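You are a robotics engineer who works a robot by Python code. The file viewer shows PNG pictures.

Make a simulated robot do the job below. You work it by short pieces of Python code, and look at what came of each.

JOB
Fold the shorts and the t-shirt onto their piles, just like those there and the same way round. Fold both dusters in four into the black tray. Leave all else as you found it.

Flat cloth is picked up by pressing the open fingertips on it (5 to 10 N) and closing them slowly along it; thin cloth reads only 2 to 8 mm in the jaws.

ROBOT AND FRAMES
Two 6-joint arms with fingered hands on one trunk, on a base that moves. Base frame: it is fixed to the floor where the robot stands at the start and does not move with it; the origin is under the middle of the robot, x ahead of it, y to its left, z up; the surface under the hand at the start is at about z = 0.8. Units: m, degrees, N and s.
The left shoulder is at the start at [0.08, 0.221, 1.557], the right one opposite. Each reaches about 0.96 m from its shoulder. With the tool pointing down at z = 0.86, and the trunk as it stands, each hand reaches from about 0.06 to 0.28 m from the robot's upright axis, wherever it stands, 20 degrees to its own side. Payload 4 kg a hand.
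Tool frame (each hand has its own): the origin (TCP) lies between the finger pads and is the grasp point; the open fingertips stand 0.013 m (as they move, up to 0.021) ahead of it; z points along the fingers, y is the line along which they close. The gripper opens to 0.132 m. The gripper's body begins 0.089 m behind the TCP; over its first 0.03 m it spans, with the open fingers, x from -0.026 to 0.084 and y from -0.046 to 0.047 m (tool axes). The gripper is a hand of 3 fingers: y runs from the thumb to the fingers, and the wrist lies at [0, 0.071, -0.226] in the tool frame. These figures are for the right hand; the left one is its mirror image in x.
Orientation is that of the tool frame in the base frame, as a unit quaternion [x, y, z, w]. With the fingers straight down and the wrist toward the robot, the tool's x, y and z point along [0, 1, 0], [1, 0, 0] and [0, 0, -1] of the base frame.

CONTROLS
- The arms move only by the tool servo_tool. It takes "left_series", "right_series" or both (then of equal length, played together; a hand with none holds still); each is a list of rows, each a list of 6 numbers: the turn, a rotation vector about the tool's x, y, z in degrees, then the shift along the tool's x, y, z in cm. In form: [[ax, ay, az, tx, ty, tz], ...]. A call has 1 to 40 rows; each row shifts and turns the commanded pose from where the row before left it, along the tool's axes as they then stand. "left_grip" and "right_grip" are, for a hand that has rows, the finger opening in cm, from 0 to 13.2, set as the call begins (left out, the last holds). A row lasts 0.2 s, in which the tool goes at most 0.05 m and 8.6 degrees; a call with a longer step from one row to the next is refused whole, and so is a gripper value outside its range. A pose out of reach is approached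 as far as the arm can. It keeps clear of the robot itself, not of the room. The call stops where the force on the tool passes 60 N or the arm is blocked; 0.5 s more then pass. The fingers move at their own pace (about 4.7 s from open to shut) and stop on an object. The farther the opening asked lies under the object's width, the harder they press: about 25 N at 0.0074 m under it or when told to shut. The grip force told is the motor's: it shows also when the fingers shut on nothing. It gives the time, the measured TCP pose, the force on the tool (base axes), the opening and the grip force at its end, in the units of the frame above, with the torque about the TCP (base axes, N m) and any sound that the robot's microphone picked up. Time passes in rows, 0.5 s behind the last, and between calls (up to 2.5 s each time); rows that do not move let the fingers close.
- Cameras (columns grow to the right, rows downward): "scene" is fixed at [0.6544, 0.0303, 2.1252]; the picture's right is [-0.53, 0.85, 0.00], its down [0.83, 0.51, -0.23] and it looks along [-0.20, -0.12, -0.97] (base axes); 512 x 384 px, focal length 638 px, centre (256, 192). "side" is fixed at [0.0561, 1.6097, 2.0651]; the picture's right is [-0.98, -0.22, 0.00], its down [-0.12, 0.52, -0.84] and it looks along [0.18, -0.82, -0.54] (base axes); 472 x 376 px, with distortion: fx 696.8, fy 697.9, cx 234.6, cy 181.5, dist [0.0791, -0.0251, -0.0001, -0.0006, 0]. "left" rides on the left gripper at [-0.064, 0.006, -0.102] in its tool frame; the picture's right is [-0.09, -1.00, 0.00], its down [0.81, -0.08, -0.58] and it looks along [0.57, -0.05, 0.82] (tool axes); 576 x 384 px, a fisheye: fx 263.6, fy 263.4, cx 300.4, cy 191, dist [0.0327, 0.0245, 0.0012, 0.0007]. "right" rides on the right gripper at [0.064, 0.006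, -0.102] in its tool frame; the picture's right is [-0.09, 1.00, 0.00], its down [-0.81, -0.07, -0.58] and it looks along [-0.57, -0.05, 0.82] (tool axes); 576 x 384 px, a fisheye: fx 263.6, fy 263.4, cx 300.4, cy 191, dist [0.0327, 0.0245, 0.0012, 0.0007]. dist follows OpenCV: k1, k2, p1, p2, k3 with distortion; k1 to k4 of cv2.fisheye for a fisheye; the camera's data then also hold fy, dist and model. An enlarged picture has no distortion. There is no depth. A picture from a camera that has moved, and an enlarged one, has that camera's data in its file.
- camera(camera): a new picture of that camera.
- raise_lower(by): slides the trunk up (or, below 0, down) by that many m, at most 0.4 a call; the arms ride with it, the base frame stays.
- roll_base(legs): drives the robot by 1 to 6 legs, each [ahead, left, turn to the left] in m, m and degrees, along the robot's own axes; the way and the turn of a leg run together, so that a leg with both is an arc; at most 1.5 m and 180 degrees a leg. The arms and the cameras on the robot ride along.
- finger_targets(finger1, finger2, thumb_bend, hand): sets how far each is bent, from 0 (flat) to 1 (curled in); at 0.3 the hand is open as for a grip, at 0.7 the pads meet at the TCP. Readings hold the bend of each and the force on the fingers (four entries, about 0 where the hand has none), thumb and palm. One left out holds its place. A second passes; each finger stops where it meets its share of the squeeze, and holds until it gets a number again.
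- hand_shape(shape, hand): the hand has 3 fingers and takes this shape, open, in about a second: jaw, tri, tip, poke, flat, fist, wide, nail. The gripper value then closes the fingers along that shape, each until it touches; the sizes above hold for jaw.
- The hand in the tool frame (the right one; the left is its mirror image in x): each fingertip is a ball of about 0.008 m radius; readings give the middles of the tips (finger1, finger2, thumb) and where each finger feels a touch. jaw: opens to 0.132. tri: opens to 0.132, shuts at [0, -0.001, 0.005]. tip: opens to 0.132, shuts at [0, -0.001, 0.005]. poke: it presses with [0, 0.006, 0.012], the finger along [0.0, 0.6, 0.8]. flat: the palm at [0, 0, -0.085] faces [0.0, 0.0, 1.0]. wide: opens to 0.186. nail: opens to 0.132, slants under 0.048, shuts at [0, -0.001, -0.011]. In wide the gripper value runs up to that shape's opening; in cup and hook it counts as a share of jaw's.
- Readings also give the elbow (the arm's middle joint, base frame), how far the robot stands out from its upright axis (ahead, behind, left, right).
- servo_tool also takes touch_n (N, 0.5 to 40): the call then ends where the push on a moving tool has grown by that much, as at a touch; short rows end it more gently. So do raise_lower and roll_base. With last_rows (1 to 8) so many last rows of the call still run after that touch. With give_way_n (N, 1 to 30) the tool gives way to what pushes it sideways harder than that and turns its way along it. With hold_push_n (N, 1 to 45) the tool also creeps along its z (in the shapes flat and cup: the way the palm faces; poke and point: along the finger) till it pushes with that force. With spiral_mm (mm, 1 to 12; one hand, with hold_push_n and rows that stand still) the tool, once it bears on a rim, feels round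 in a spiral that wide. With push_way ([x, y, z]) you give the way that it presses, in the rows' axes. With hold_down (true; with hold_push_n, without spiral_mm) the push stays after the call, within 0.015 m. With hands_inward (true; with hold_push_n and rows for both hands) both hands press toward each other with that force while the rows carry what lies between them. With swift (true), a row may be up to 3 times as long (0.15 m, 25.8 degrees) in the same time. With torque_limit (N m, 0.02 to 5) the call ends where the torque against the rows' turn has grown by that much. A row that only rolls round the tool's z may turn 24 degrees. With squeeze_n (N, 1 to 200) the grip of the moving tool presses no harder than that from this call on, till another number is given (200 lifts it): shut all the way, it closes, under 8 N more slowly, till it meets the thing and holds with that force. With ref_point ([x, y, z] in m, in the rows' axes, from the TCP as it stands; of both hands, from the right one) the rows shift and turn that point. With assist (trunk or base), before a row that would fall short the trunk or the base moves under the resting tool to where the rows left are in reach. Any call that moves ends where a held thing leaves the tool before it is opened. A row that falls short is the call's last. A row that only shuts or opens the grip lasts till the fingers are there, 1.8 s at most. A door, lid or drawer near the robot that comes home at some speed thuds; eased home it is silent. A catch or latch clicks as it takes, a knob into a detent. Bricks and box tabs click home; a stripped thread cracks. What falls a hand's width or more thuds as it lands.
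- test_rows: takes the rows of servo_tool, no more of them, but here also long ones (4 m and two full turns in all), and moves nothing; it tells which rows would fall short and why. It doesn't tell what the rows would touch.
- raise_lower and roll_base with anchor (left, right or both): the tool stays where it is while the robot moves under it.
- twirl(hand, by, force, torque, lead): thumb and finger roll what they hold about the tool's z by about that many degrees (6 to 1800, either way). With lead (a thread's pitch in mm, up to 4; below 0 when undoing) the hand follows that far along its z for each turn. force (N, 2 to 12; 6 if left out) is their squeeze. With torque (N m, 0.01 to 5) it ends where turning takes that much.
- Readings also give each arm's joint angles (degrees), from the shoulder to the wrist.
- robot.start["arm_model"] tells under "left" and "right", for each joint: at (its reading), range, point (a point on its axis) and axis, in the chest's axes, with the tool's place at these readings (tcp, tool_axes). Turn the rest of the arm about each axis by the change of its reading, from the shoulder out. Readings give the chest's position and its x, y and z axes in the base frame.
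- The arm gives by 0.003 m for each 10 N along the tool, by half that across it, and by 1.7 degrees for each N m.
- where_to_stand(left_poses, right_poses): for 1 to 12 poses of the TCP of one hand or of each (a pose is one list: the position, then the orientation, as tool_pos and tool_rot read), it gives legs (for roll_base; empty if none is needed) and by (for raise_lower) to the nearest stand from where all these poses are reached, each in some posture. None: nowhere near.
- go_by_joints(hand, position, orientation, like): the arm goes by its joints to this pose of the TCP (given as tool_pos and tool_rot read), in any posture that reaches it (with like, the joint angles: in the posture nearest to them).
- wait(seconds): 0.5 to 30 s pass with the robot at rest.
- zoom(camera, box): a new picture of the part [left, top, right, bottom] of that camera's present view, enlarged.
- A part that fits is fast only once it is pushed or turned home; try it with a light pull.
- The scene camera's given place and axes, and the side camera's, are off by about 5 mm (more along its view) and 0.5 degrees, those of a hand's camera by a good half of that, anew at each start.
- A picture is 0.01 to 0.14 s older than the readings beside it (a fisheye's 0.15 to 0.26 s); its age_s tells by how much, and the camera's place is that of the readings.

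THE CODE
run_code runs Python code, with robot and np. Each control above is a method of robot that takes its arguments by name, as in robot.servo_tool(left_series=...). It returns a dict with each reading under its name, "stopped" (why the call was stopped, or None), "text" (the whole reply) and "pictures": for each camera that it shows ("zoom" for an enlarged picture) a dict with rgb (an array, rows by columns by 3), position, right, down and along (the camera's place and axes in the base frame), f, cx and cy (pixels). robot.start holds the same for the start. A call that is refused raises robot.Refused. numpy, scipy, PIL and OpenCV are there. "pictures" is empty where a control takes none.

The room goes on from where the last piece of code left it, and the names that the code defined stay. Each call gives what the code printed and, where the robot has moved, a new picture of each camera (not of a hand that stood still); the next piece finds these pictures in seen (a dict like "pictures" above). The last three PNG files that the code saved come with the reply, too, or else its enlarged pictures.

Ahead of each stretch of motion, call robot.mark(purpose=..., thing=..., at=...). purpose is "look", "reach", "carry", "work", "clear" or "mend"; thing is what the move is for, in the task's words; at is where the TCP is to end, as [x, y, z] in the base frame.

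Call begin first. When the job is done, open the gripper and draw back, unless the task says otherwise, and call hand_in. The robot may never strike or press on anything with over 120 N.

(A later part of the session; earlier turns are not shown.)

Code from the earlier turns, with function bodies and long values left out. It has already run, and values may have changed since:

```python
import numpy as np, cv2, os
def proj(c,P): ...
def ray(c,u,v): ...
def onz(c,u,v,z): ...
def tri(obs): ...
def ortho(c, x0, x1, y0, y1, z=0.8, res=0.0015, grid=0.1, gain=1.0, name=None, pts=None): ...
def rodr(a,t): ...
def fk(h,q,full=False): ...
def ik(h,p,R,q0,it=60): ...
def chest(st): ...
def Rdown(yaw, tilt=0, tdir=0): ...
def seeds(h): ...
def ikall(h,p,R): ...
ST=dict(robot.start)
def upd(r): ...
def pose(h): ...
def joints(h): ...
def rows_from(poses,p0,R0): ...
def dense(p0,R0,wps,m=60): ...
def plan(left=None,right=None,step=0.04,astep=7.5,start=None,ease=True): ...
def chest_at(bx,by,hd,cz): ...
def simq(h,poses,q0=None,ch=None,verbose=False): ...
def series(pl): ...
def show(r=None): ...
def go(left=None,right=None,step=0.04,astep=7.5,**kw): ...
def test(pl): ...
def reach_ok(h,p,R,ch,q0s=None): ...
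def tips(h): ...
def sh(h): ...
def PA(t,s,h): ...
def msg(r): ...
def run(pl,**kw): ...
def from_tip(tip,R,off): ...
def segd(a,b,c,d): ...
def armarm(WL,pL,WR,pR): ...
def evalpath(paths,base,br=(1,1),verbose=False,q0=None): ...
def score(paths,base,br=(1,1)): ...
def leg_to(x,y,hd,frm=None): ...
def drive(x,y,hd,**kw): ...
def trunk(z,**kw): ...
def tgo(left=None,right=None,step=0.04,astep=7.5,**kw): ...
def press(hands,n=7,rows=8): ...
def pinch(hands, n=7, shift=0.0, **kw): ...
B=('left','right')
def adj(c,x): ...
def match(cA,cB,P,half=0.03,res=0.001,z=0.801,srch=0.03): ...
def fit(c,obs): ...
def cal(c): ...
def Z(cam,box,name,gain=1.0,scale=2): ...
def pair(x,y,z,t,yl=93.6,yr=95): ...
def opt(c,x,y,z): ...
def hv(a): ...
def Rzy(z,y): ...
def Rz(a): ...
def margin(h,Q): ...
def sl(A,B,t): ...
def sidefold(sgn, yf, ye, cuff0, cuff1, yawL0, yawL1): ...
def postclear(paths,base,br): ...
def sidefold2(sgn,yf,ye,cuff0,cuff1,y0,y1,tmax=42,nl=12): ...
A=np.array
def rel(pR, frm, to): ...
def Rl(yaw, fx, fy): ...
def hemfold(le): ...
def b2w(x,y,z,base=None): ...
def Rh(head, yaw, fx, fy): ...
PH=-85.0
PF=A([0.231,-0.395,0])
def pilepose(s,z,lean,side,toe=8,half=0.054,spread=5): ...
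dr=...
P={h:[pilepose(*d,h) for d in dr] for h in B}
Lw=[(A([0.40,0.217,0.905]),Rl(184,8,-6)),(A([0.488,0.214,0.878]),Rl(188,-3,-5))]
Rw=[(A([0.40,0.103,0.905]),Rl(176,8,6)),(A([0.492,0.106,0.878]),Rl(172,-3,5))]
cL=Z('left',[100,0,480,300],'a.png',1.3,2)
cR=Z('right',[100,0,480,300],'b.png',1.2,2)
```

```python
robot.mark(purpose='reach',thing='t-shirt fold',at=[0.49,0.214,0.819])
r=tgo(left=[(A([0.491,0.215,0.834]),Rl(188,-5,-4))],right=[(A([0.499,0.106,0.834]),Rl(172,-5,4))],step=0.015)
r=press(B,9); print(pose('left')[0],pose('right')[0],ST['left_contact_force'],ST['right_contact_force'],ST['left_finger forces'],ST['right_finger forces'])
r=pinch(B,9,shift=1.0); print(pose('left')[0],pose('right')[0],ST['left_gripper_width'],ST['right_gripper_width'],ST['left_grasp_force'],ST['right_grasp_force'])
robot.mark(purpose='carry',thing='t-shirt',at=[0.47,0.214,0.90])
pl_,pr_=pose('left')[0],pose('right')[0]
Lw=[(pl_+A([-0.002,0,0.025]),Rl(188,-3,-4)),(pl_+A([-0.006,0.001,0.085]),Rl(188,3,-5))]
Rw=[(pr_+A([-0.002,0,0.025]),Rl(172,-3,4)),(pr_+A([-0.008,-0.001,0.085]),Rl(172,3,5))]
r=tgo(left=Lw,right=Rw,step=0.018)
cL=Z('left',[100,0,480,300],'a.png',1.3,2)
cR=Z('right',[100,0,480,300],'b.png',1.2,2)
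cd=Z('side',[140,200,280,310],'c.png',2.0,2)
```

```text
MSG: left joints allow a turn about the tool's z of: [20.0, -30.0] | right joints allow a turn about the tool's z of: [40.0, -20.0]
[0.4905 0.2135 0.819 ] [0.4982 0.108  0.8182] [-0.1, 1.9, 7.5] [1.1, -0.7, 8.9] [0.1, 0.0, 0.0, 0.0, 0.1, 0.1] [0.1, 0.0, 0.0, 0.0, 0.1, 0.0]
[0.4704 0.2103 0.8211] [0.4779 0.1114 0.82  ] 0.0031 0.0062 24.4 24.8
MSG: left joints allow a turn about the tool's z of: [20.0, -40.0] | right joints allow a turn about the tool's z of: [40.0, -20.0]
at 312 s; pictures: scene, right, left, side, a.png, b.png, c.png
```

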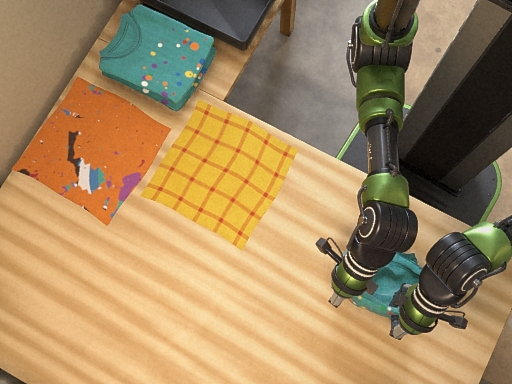

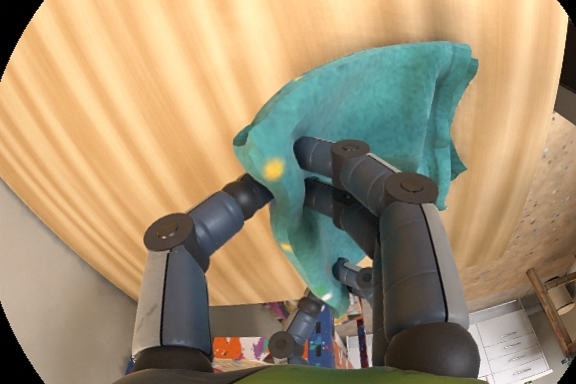

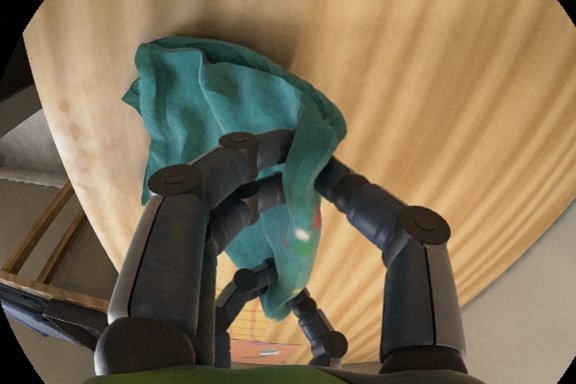

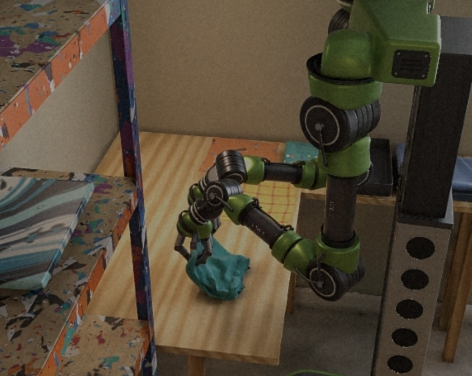

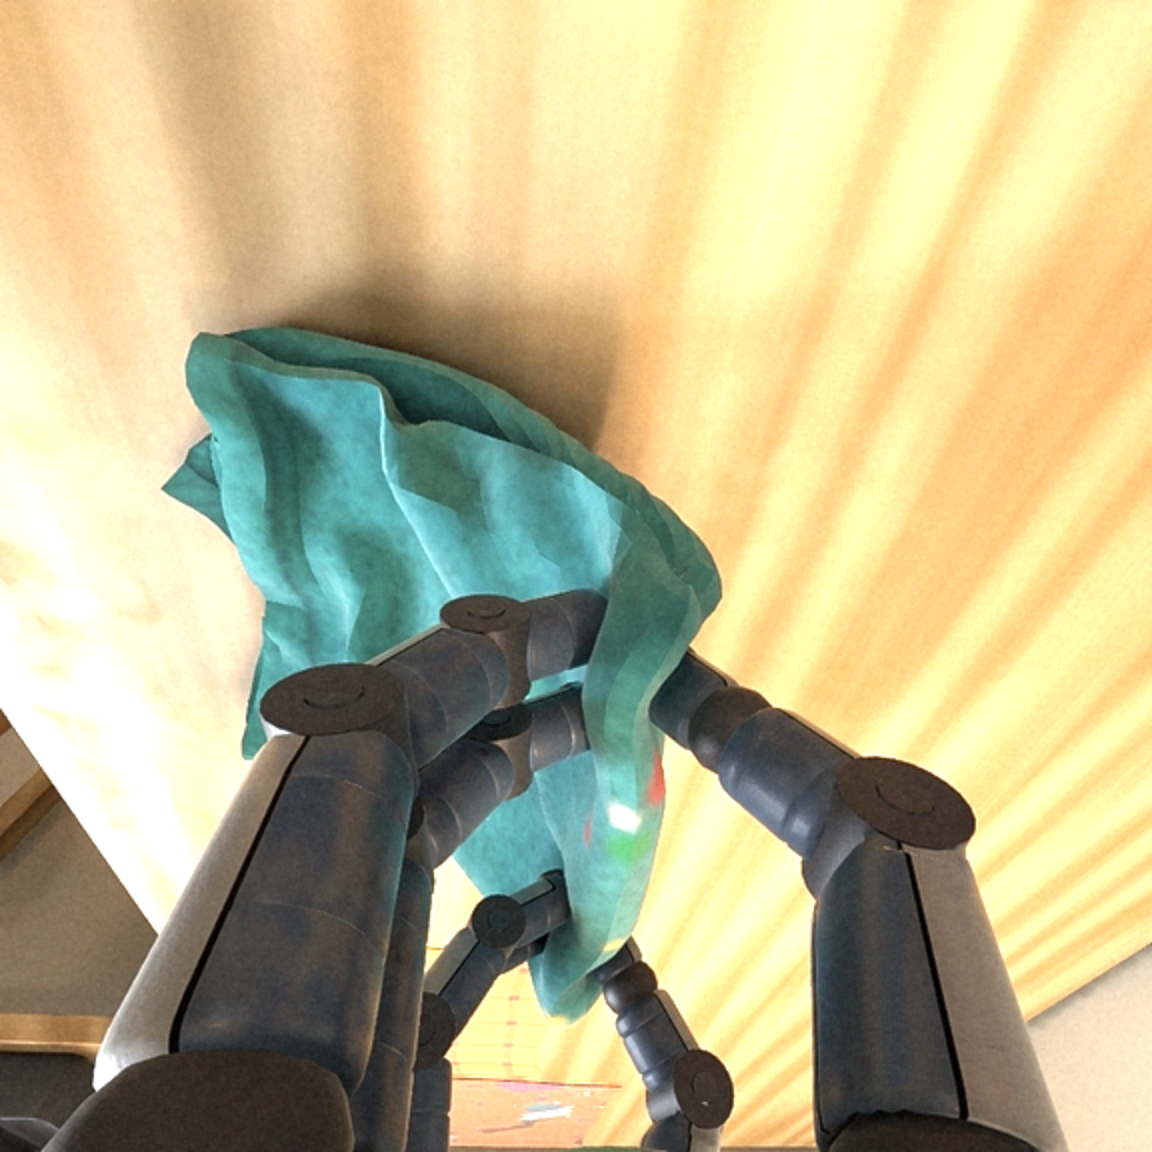

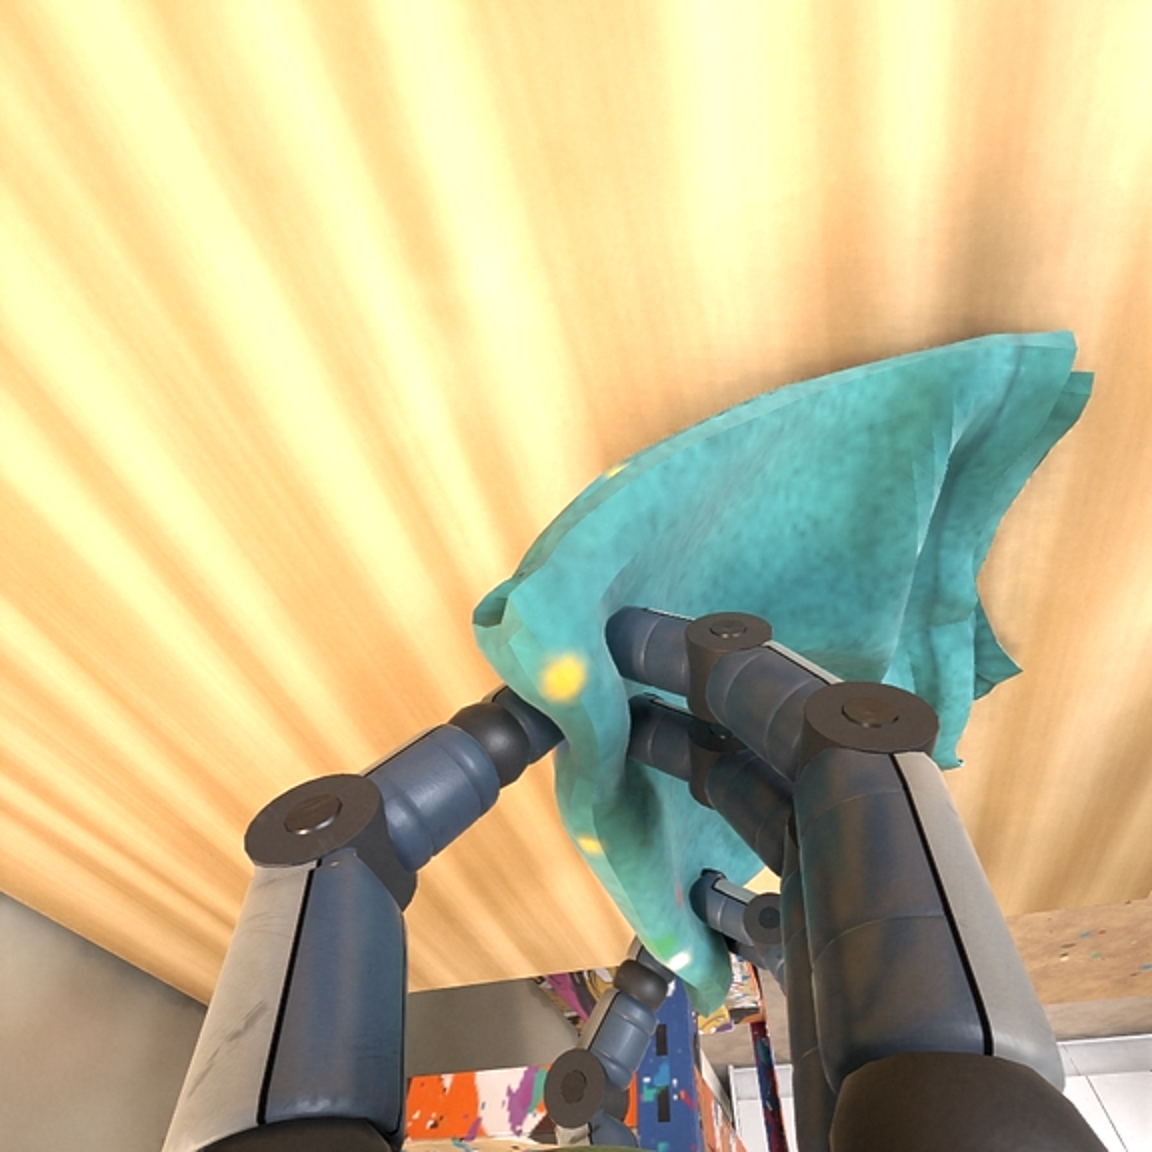

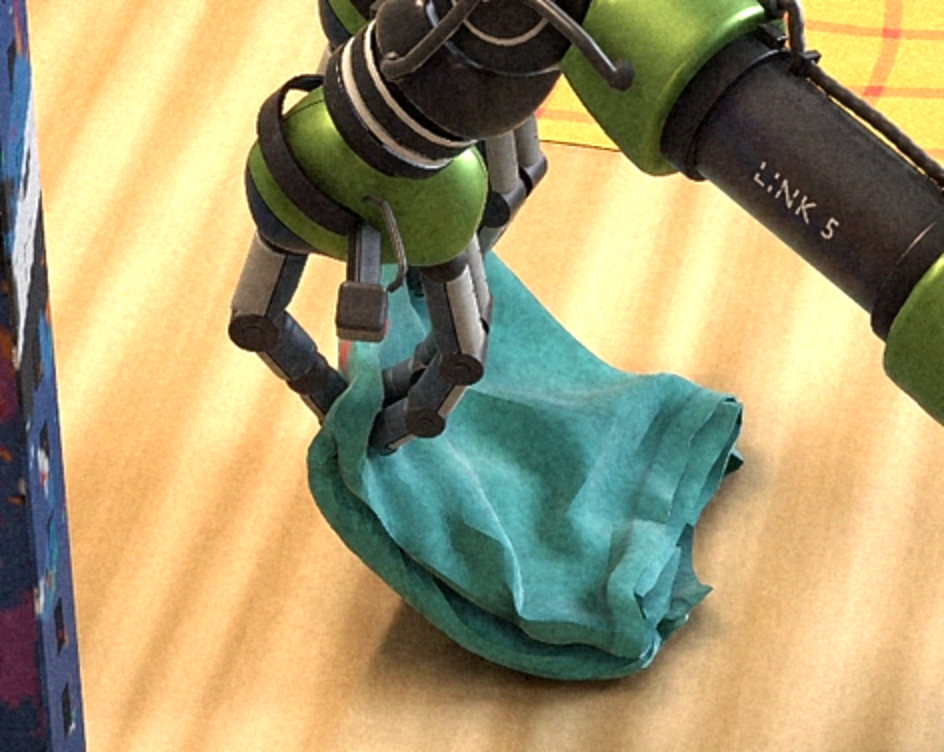

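```python
S4=(0.075,0.06,-69.0); S3=tuple(ST['robot x, y, heading'])
HL=0.0505
hang={h:pilepose(0.105,1.075,15,h,half=HL) for h in B}
h3={h:rel(hang[h],S4,S3) for h in B}; print(h3['left'][0],h3['right'][0])
pl_,pr_=pose('left')[0],pose('right')[0]
Lw=[(pl_+A([0.005,0,0.09]),Rl(186,7,-5)),h3['left']]
Rw=[(pr_+A([0.0,0,0.09]),Rl(170,7,5)),h3['right']]
simq('left',Lw,verbose=True); simq('right',Rw,verbose=True)
robot.mark(purpose='carry',thing='t-shirt',at=[0.29,-0.495,1.075])
r=tgo(left=Lw,right=Rw,step=0.025)
cd=Z('side',[120,150,280,310],'c.png',2.0,2)
print(ST['left_gripper_width'],ST['right_gripper_width'])
```

```text
[0.62671888 0.15570709 1.075     ] [0.59769547 0.05896702 1.075     ]
[0.469 0.212 0.993] [ -33   -6  125  -25  -80 -143] 0.0002 elb [0.11 0.39 1.07] wr [0.37 0.22 1.21]
[0.627 0.156 1.075] [ -26   18  109  -11  -73 -161] 0.0 elb [0.24 0.33 1.1 ] wr [0.51 0.2  1.28]
[0.47  0.11  0.992] [ -29   -7  126  -23  -79 -143] 0.0002 elb [ 0.1  -0.05  1.07] wr [0.37 0.1  1.21]
[0.598 0.059 1.075] [ -20   11  119  -31  -83 -141] 0.0 elb [ 0.2  -0.01  1.09] wr [0.47 0.09 1.27]
MSG: left joints allow a turn about the tool's z of: [0.0, -30.0] | right joints allow a turn about the tool's z of: [30.0, -30.0]
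0.0028 0.0059
at 316 s; pictures: scene, right, left, side, c.png
```

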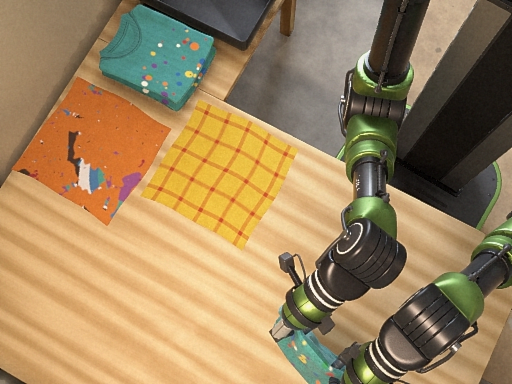

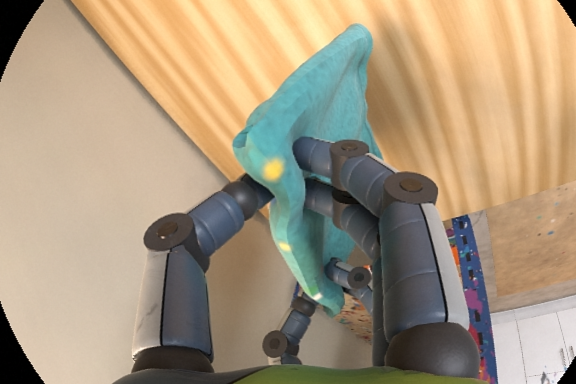

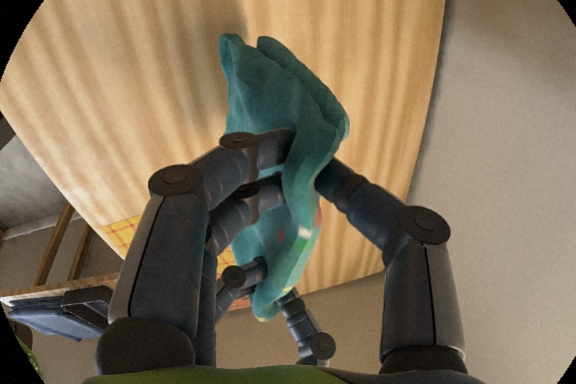

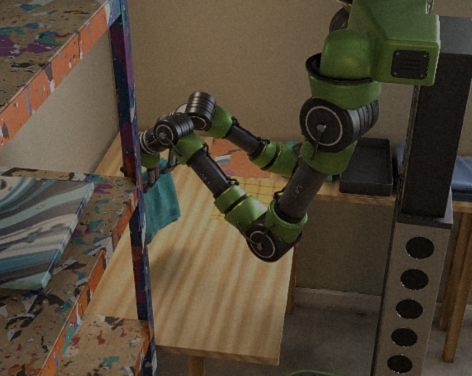

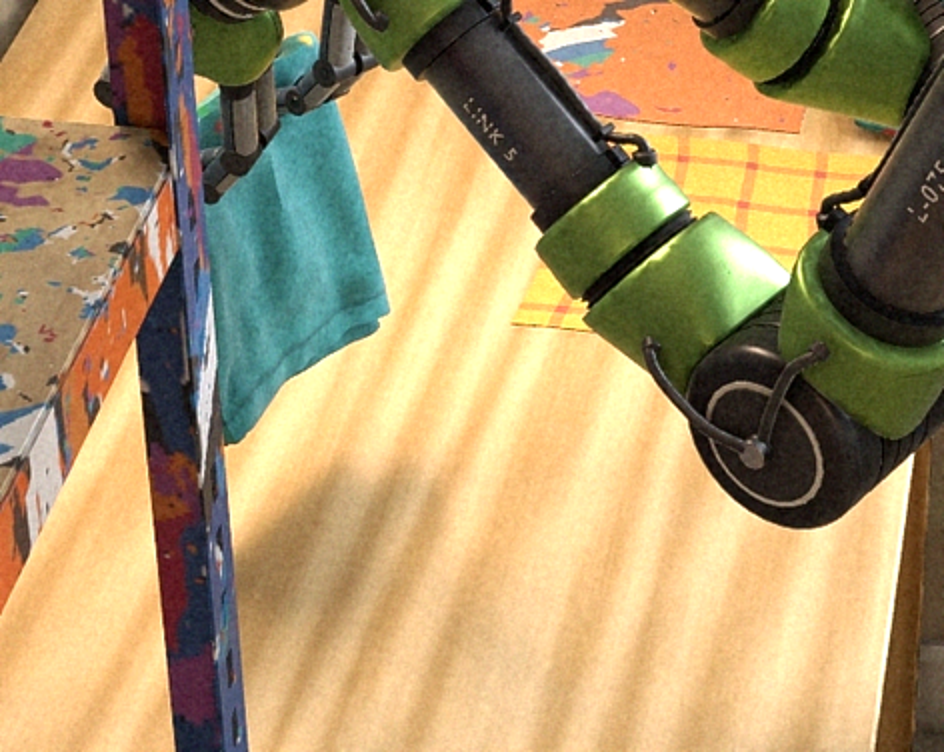

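```python
r=drive(*S4); print(ST['robot x, y, heading'],pose('left')[0],pose('right')[0],r['stopped'],ST['left_gripper_width'],ST['right_gripper_width'])
cL=Z('left',[100,0,480,300],'a.png',1.5,2)
cR=Z('right',[100,0,480,300],'b.png',1.3,2)
cs=Z('scene',[40,0,240,150],'c.png',1.3,2)
```

```text
[0.0687, 0.0645, -68.7] [ 0.2856 -0.4985  1.0741] [ 0.1848 -0.5074  1.0744] None 0.0025 0.0056
at 324 s; pictures: scene, right, left, side, a.png, b.png, c.png
```

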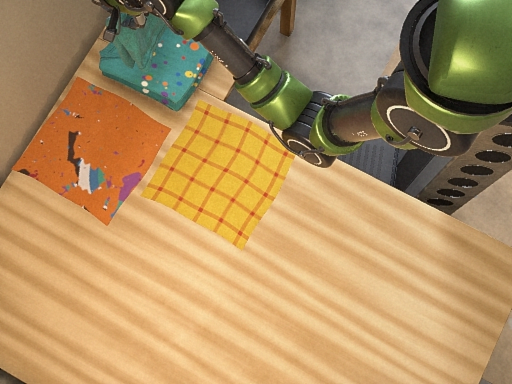

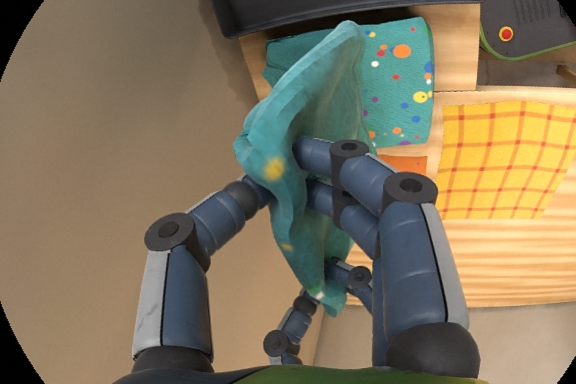

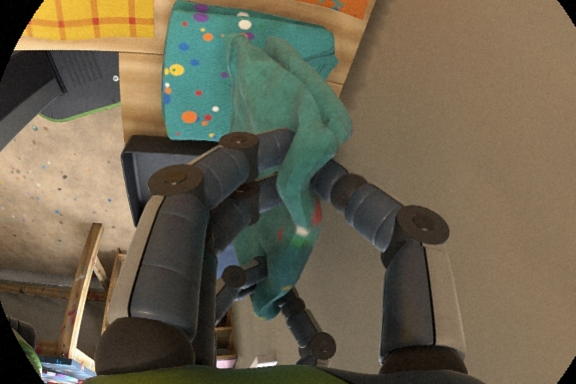

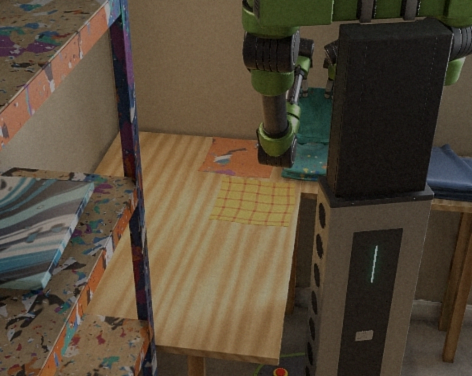

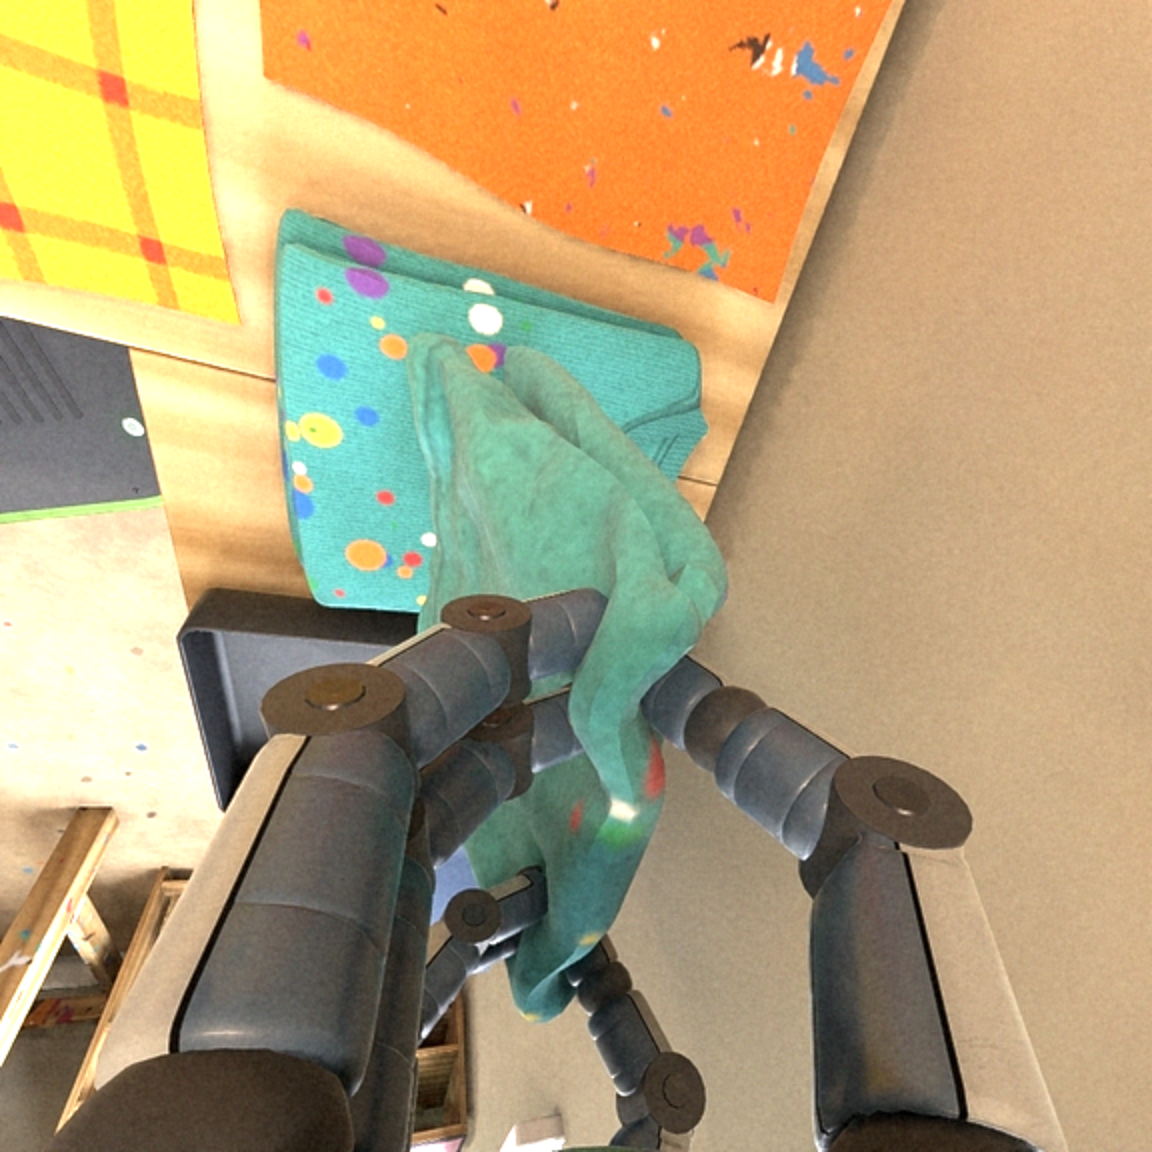

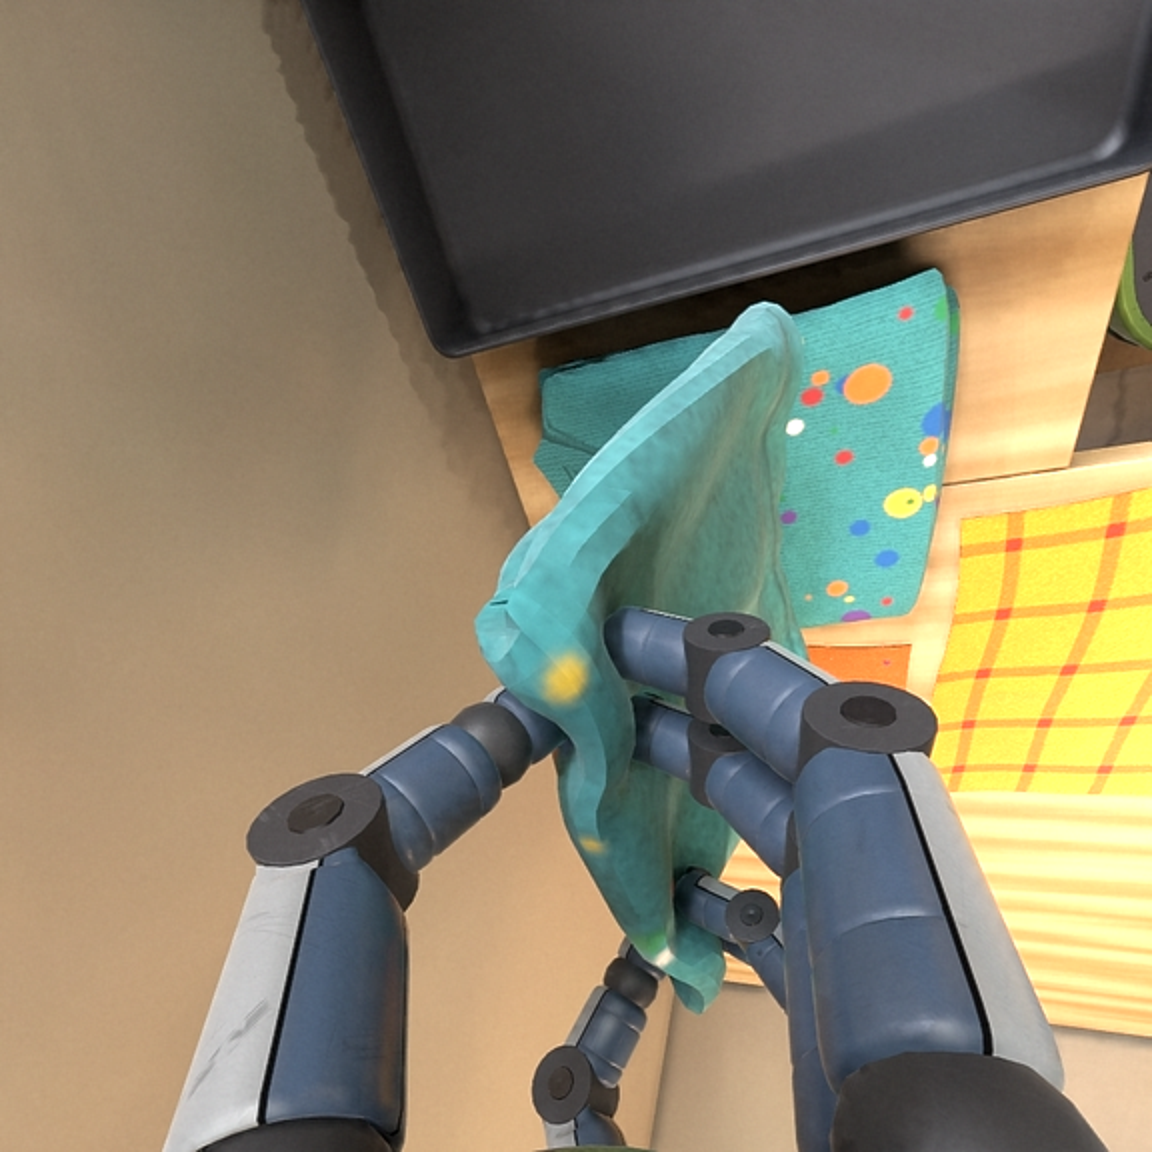

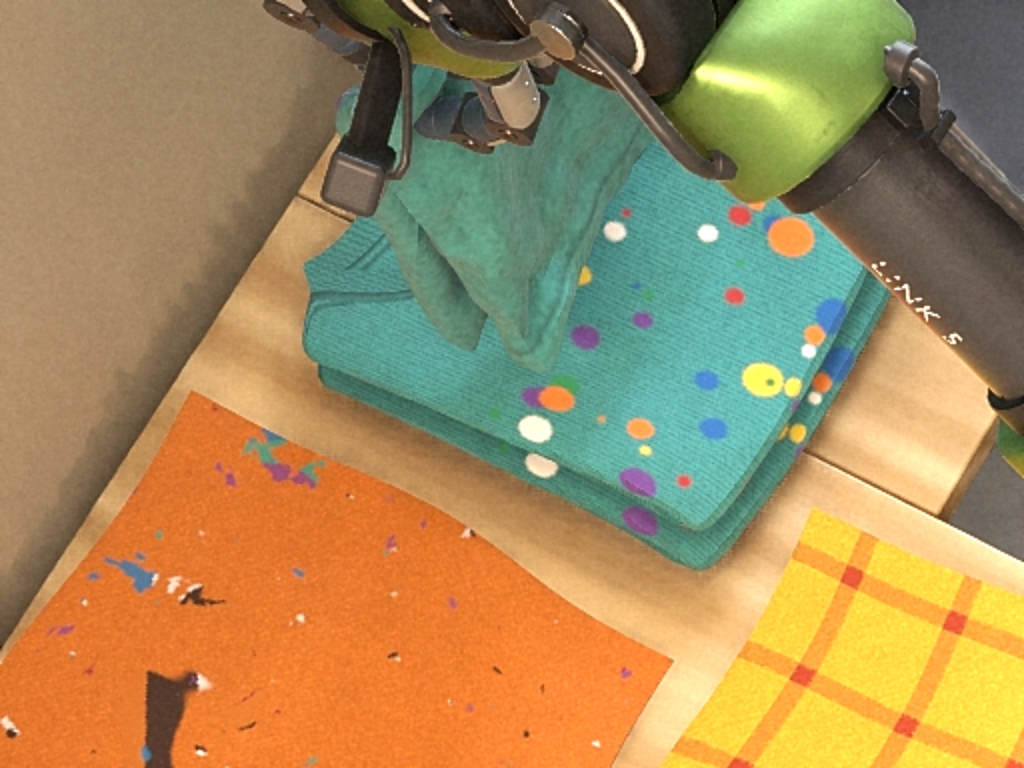

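```python
def T3(name,obs):
    p,e=tri([(c,u/2,v/2) for c,u,v in obs]); print(name,p.round(4),np.round(e,4)); return p
T3('yellow dot',[(cL,321,430),(cR,902,502),(cs,763,380)])
T3('orange dot',[(cL,365,555),(cR,868,383),(cs,791,237)])
T3('red dot',[(cL,324,296),(cR,887,602),(cs,684,481)])
T3('white dot',[(cL,485,319),(cs,535,428)])
T3('corner -x',[(cL,318,603),(cR,936,268)])
T3('corner +x',[(cL,287,245),(cR,908,613),(cs,703,528)])
T3('neck +x',[(cL,707,432),(cs,305,265)])
T3('hem corner',[(cL,425,335),(cs,535,368)])
T3('shoulder',[(cL,520,348),(cs,465,348)])
for uv in [(535,462),(543,375)]: print('R',onz(cR,uv[0]/2,uv[1]/2,0.838).round(3))
for uv in [(695,345),(700,400)]: print('L',onz(cL,uv[0]/2,uv[1]/2,0.838).round(3))
T3('orange c1',[(cL,263,76),(cR,911,645),(cs,673,659)])
T3('orange c2',[(cL,773,302),(cs,192,391)])
T3('yellow c1',[(cL,240,323),(cR,961,519),(cs,816,509)])
for uv in [(780,305),(715,487),(900,20)]: print('wall L',onz(cL,uv[0]/2,uv[1]/2,0.80).round(3))
for uv in [(470,357),(528,525)]: print('wall R',onz(cR,uv[0]/2,uv[1]/2,0.80).round(3))
```

```text
yellow dot [ 0.2457 -0.4116  0.8345] [0.0034 0.0056 0.003 ]
orange dot [ 0.185  -0.4356  0.8378] [0.0033 0.0055 0.0029]
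red dot [ 0.3032 -0.4127  0.8422] [0.0034 0.0053 0.0026]
white dot [ 0.3175 -0.4738  0.8532] [0.001 0.001]
corner -x [ 0.1471 -0.4134  0.8346] [0.0048 0.0048]
corner +x [ 0.3152 -0.3978  0.8348] [0.0033 0.0062 0.0036]
neck +x [ 0.3076 -0.5927  0.8627] [0.0007 0.0007]
hem corner [ 0.3199 -0.4502  0.9466] [0.0008 0.0008]
shoulder [ 0.3255 -0.4796  0.9428] [0.0012 0.0012]
R [ 0.205 -0.621  0.838]
R [ 0.162 -0.603  0.838]
L [ 0.339 -0.578  0.838]
L [ 0.317 -0.592  0.838]
orange c1 [ 0.3626 -0.3857  0.8028] [0.004  0.0055 0.0021]
orange c2 [ 0.3699 -0.6207  0.8207] [0.0017 0.0017]
yellow c1 [ 0.2734 -0.3717  0.7991] [0.0034 0.0057 0.0032]
wall L [ 0.371 -0.634  0.8  ]
wall L [ 0.268 -0.643  0.8  ]
wall L [ 0.48  -0.633  0.8  ]
wall R [ 0.153 -0.662  0.8  ]
wall R [ 0.258 -0.656  0.8  ]
at 324 s; pictures: none, as the robot has not moved
```

```python
cd=Z('side',[265,70,365,190],'a.png',2.2,2)
for z in (0.89,0.905,0.92): print(z,onz(cL,425/2,335/2,z).round(3),onz(cL,520/2,348/2,z).round(3),onz(cR,765/2,305/2,z).round(3),onz(cR,795/2,330/2,z).round(3))
```

```text
0.89 [ 0.31 -0.45  0.89] [ 0.317 -0.486  0.89 ] [ 0.143 -0.486  0.89 ] [ 0.153 -0.475  0.89 ]
0.905 [ 0.313 -0.45   0.905] [ 0.319 -0.484  0.905] [ 0.141 -0.485  0.905] [ 0.151 -0.474  0.905]
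0.92 [ 0.315 -0.45   0.92 ] [ 0.321 -0.482  0.92 ] [ 0.14  -0.484  0.92 ] [ 0.148 -0.474  0.92 ]
at 324 s; pictures: a.png
```

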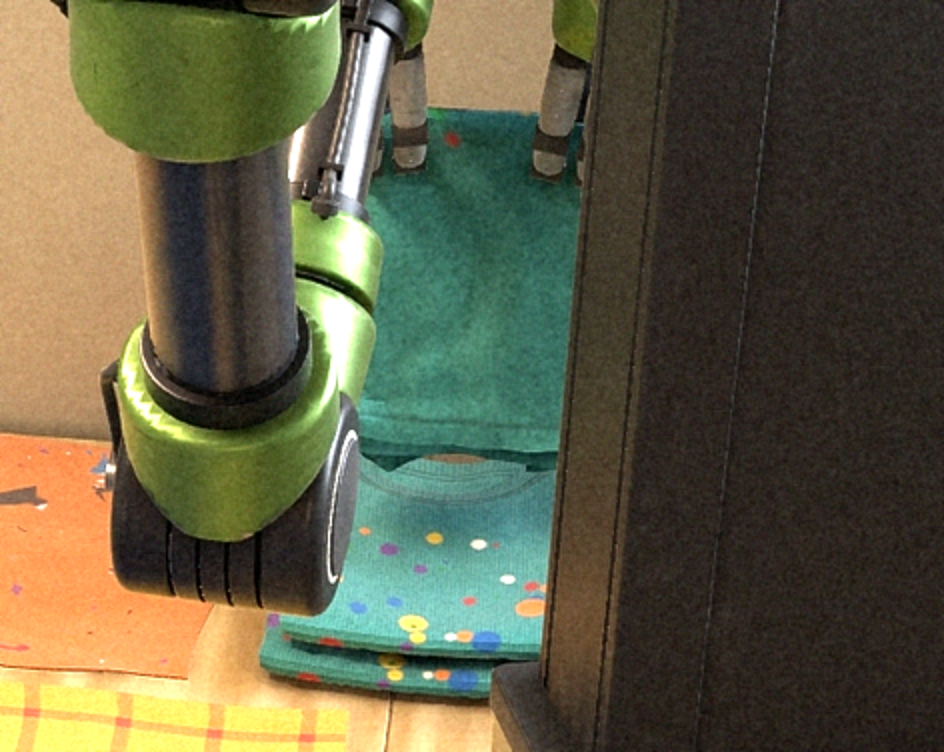

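```python
cL=Z('left',[170,0,400,230],'a.png',1.5,2)
cR=Z('right',[200,0,430,230],'b.png',1.3,2)
for y in (-0.47,-0.49,-0.51):
    out=[]
    for uv in [(390,470),(470,447)]:
        o,dv=A(cd['position']),ray(cd,uv[0]/2,uv[1]/2)
        dv=dv[1] if isinstance(dv,tuple) else dv
        out.append((o+dv*(y-o[1])/dv[1]).round(3))
    print(y,out)
```

```text
-0.47 [array([ 0.265, -0.47 ,  0.895]), array([ 0.223, -0.47 ,  0.914])]
-0.49 [array([ 0.267, -0.49 ,  0.884]), array([ 0.224, -0.49 ,  0.903])]
-0.51 [array([ 0.269, -0.51 ,  0.872]), array([ 0.226, -0.51 ,  0.892])]
at 324 s; pictures: a.png, b.png
```

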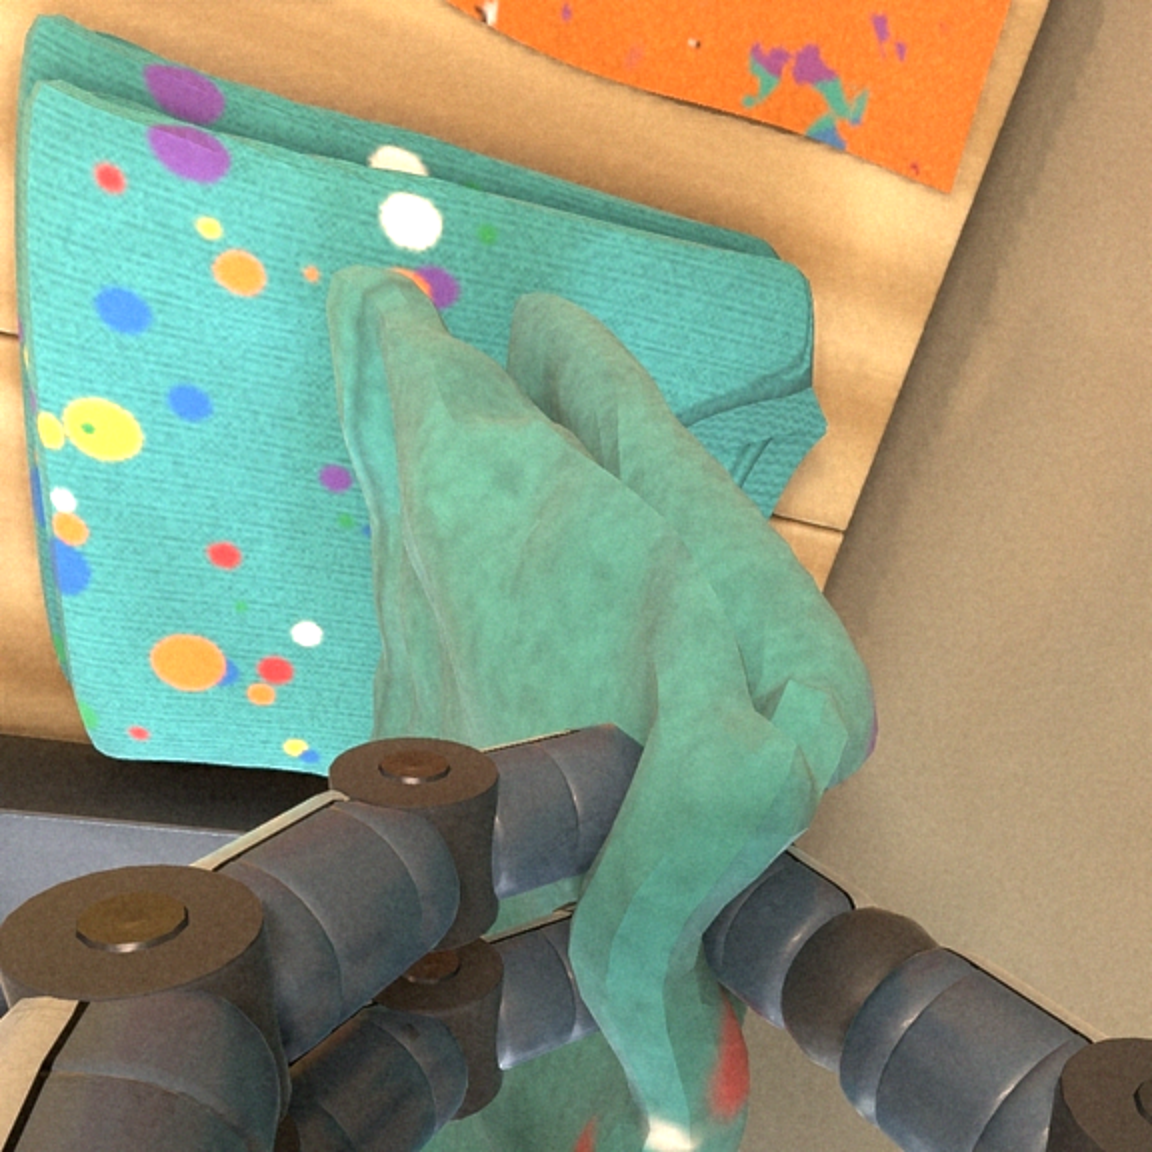

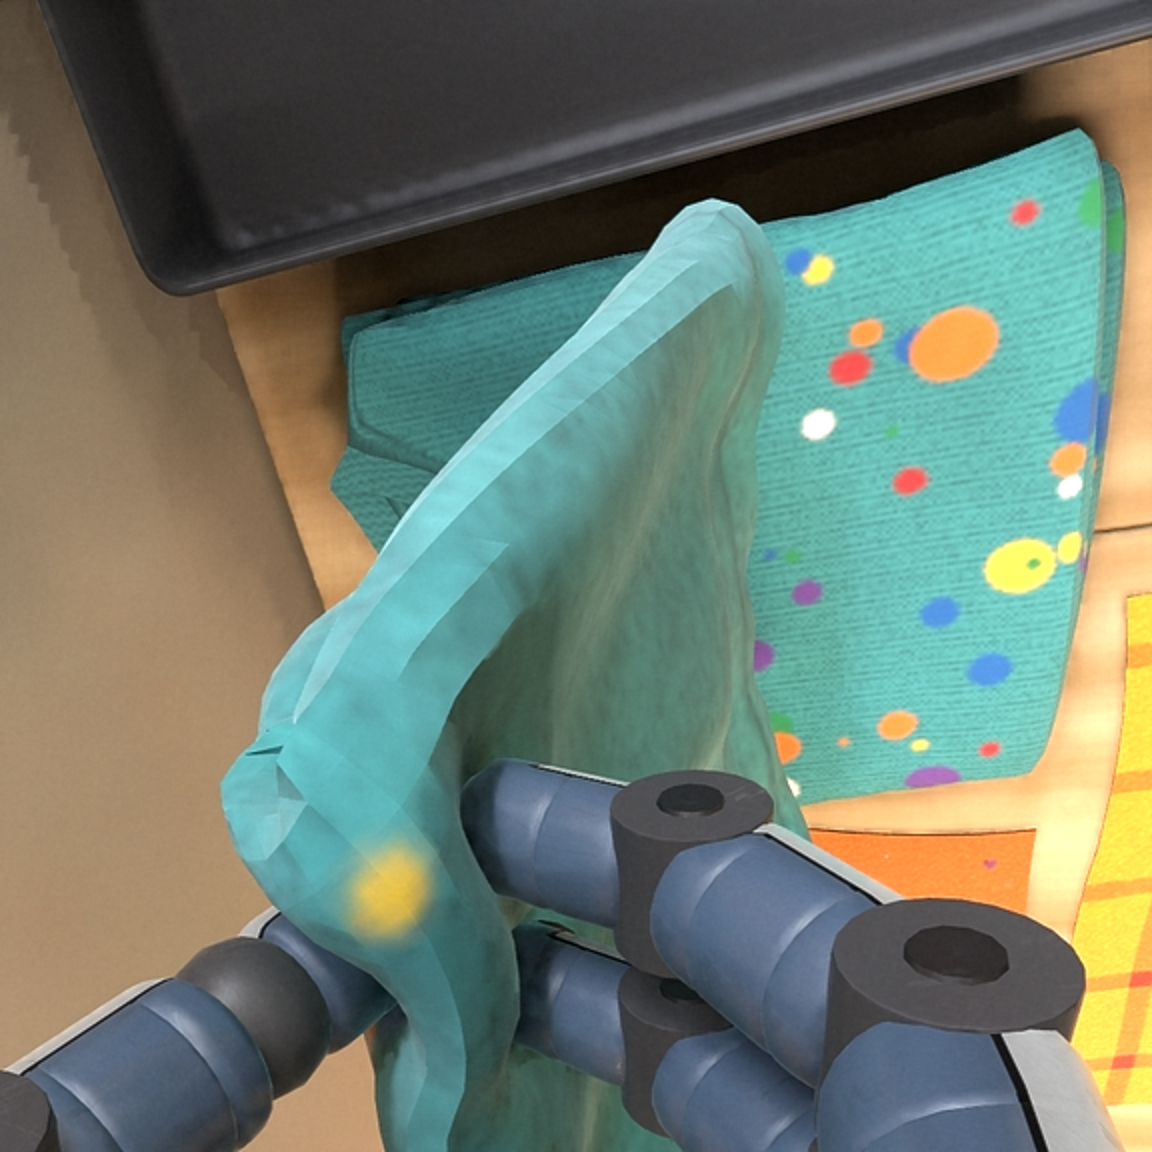

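```python
PH=-84.0; PF=A([0.232,-0.395,0])
def PW(lst): return {h:[pilepose(*d,h,half=HL) for d in lst] for h in B}
W=PW([(0.16,1.075,28),(0.198,1.05,40)])
Wn=PW([(0.16,1.075,28),(0.198,1.05,40),(0.17,1.0,42),(0.10,0.94,45),(0.04,0.875,48),(-0.02,0.875,35)])
for h in B: simq(h,Wn[h],verbose=True)
robot.mark(purpose='carry',thing='t-shirt',at=list(W['left'][-1][0]))
r=tgo(**W,step=0.015,astep=5)
cL=Z('left',[130,0,430,230],'a.png',1.5,2)
cR=Z('right',[170,0,470,230],'b.png',1.3,2)
cs=Z('scene',[60,0,220,120],'c.png',1.3,2)
```

```text
[ 0.299 -0.549  1.075] [ -25   15  106  -16  -56 -156] 0.0002 elb [ 0.3  -0.07  1.09] wr [ 0.29 -0.38  1.24]
[ 0.303 -0.587  1.05 ] [ -25   13   98  -27  -36 -143] 0.0 elb [ 0.3  -0.06  1.09] wr [ 0.28 -0.39  1.18]
[ 0.3   -0.559  1.   ] [ -26    7   97  -38  -28 -131] 0.0 elb [ 0.31 -0.02  1.08] wr [ 0.28 -0.36  1.12]
[ 0.293 -0.489  0.94 ] [ -29   -5   98  -65  -22 -102] 0.0 elb [0.31 0.06 1.07] wr [ 0.27 -0.28  1.05]
[ 0.286 -0.43   0.875] [ -32  -12   93 -104  -25  -60] 0.0 elb [0.32 0.11 1.07] wr [ 0.26 -0.22  0.98]
[ 0.28  -0.37   0.875] [ -33  -19  105  -60  -26 -106] 0.0 elb [0.33 0.15 1.08] wr [ 0.26 -0.18  1.02]
[ 0.199 -0.559  1.075] [ -21   10  114  -40  -68 -134] 0.0001 elb [-0.03 -0.17  1.08] wr [ 0.18 -0.39  1.24]
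[ 0.202 -0.597  1.05 ] [ -21    7  106  -55  -54 -118] 0.0 elb [-0.04 -0.16  1.08] wr [ 0.18 -0.4   1.18]
[ 0.2   -0.569  1.   ] [ -24    2  103  -65  -51 -105] 0.0001 elb [-0.06 -0.13  1.07] wr [ 0.18 -0.37  1.12]
[ 0.192 -0.5    0.94 ] [-33  -7 100 -80 -55 -85] 0.0 elb [-0.1  -0.09  1.07] wr [ 0.17 -0.29  1.05]
[ 0.186 -0.44   0.875] [-43 -11  91 -91 -65 -67] 0.0 elb [-0.13 -0.08  1.07] wr [ 0.17 -0.23  0.98]
[ 0.18  -0.38   0.875] [-47 -15 103 -74 -68 -82] 0.0 elb [-0.16 -0.07  1.08] wr [ 0.16 -0.2   1.02]
MSG: left joints allow a turn about the tool's z of: [10.0, -10.0] | right joints allow a turn about the tool's z of: [10.0, -30.0]
at 327 s; pictures: scene, right, left, side, a.png, b.png, c.png
```

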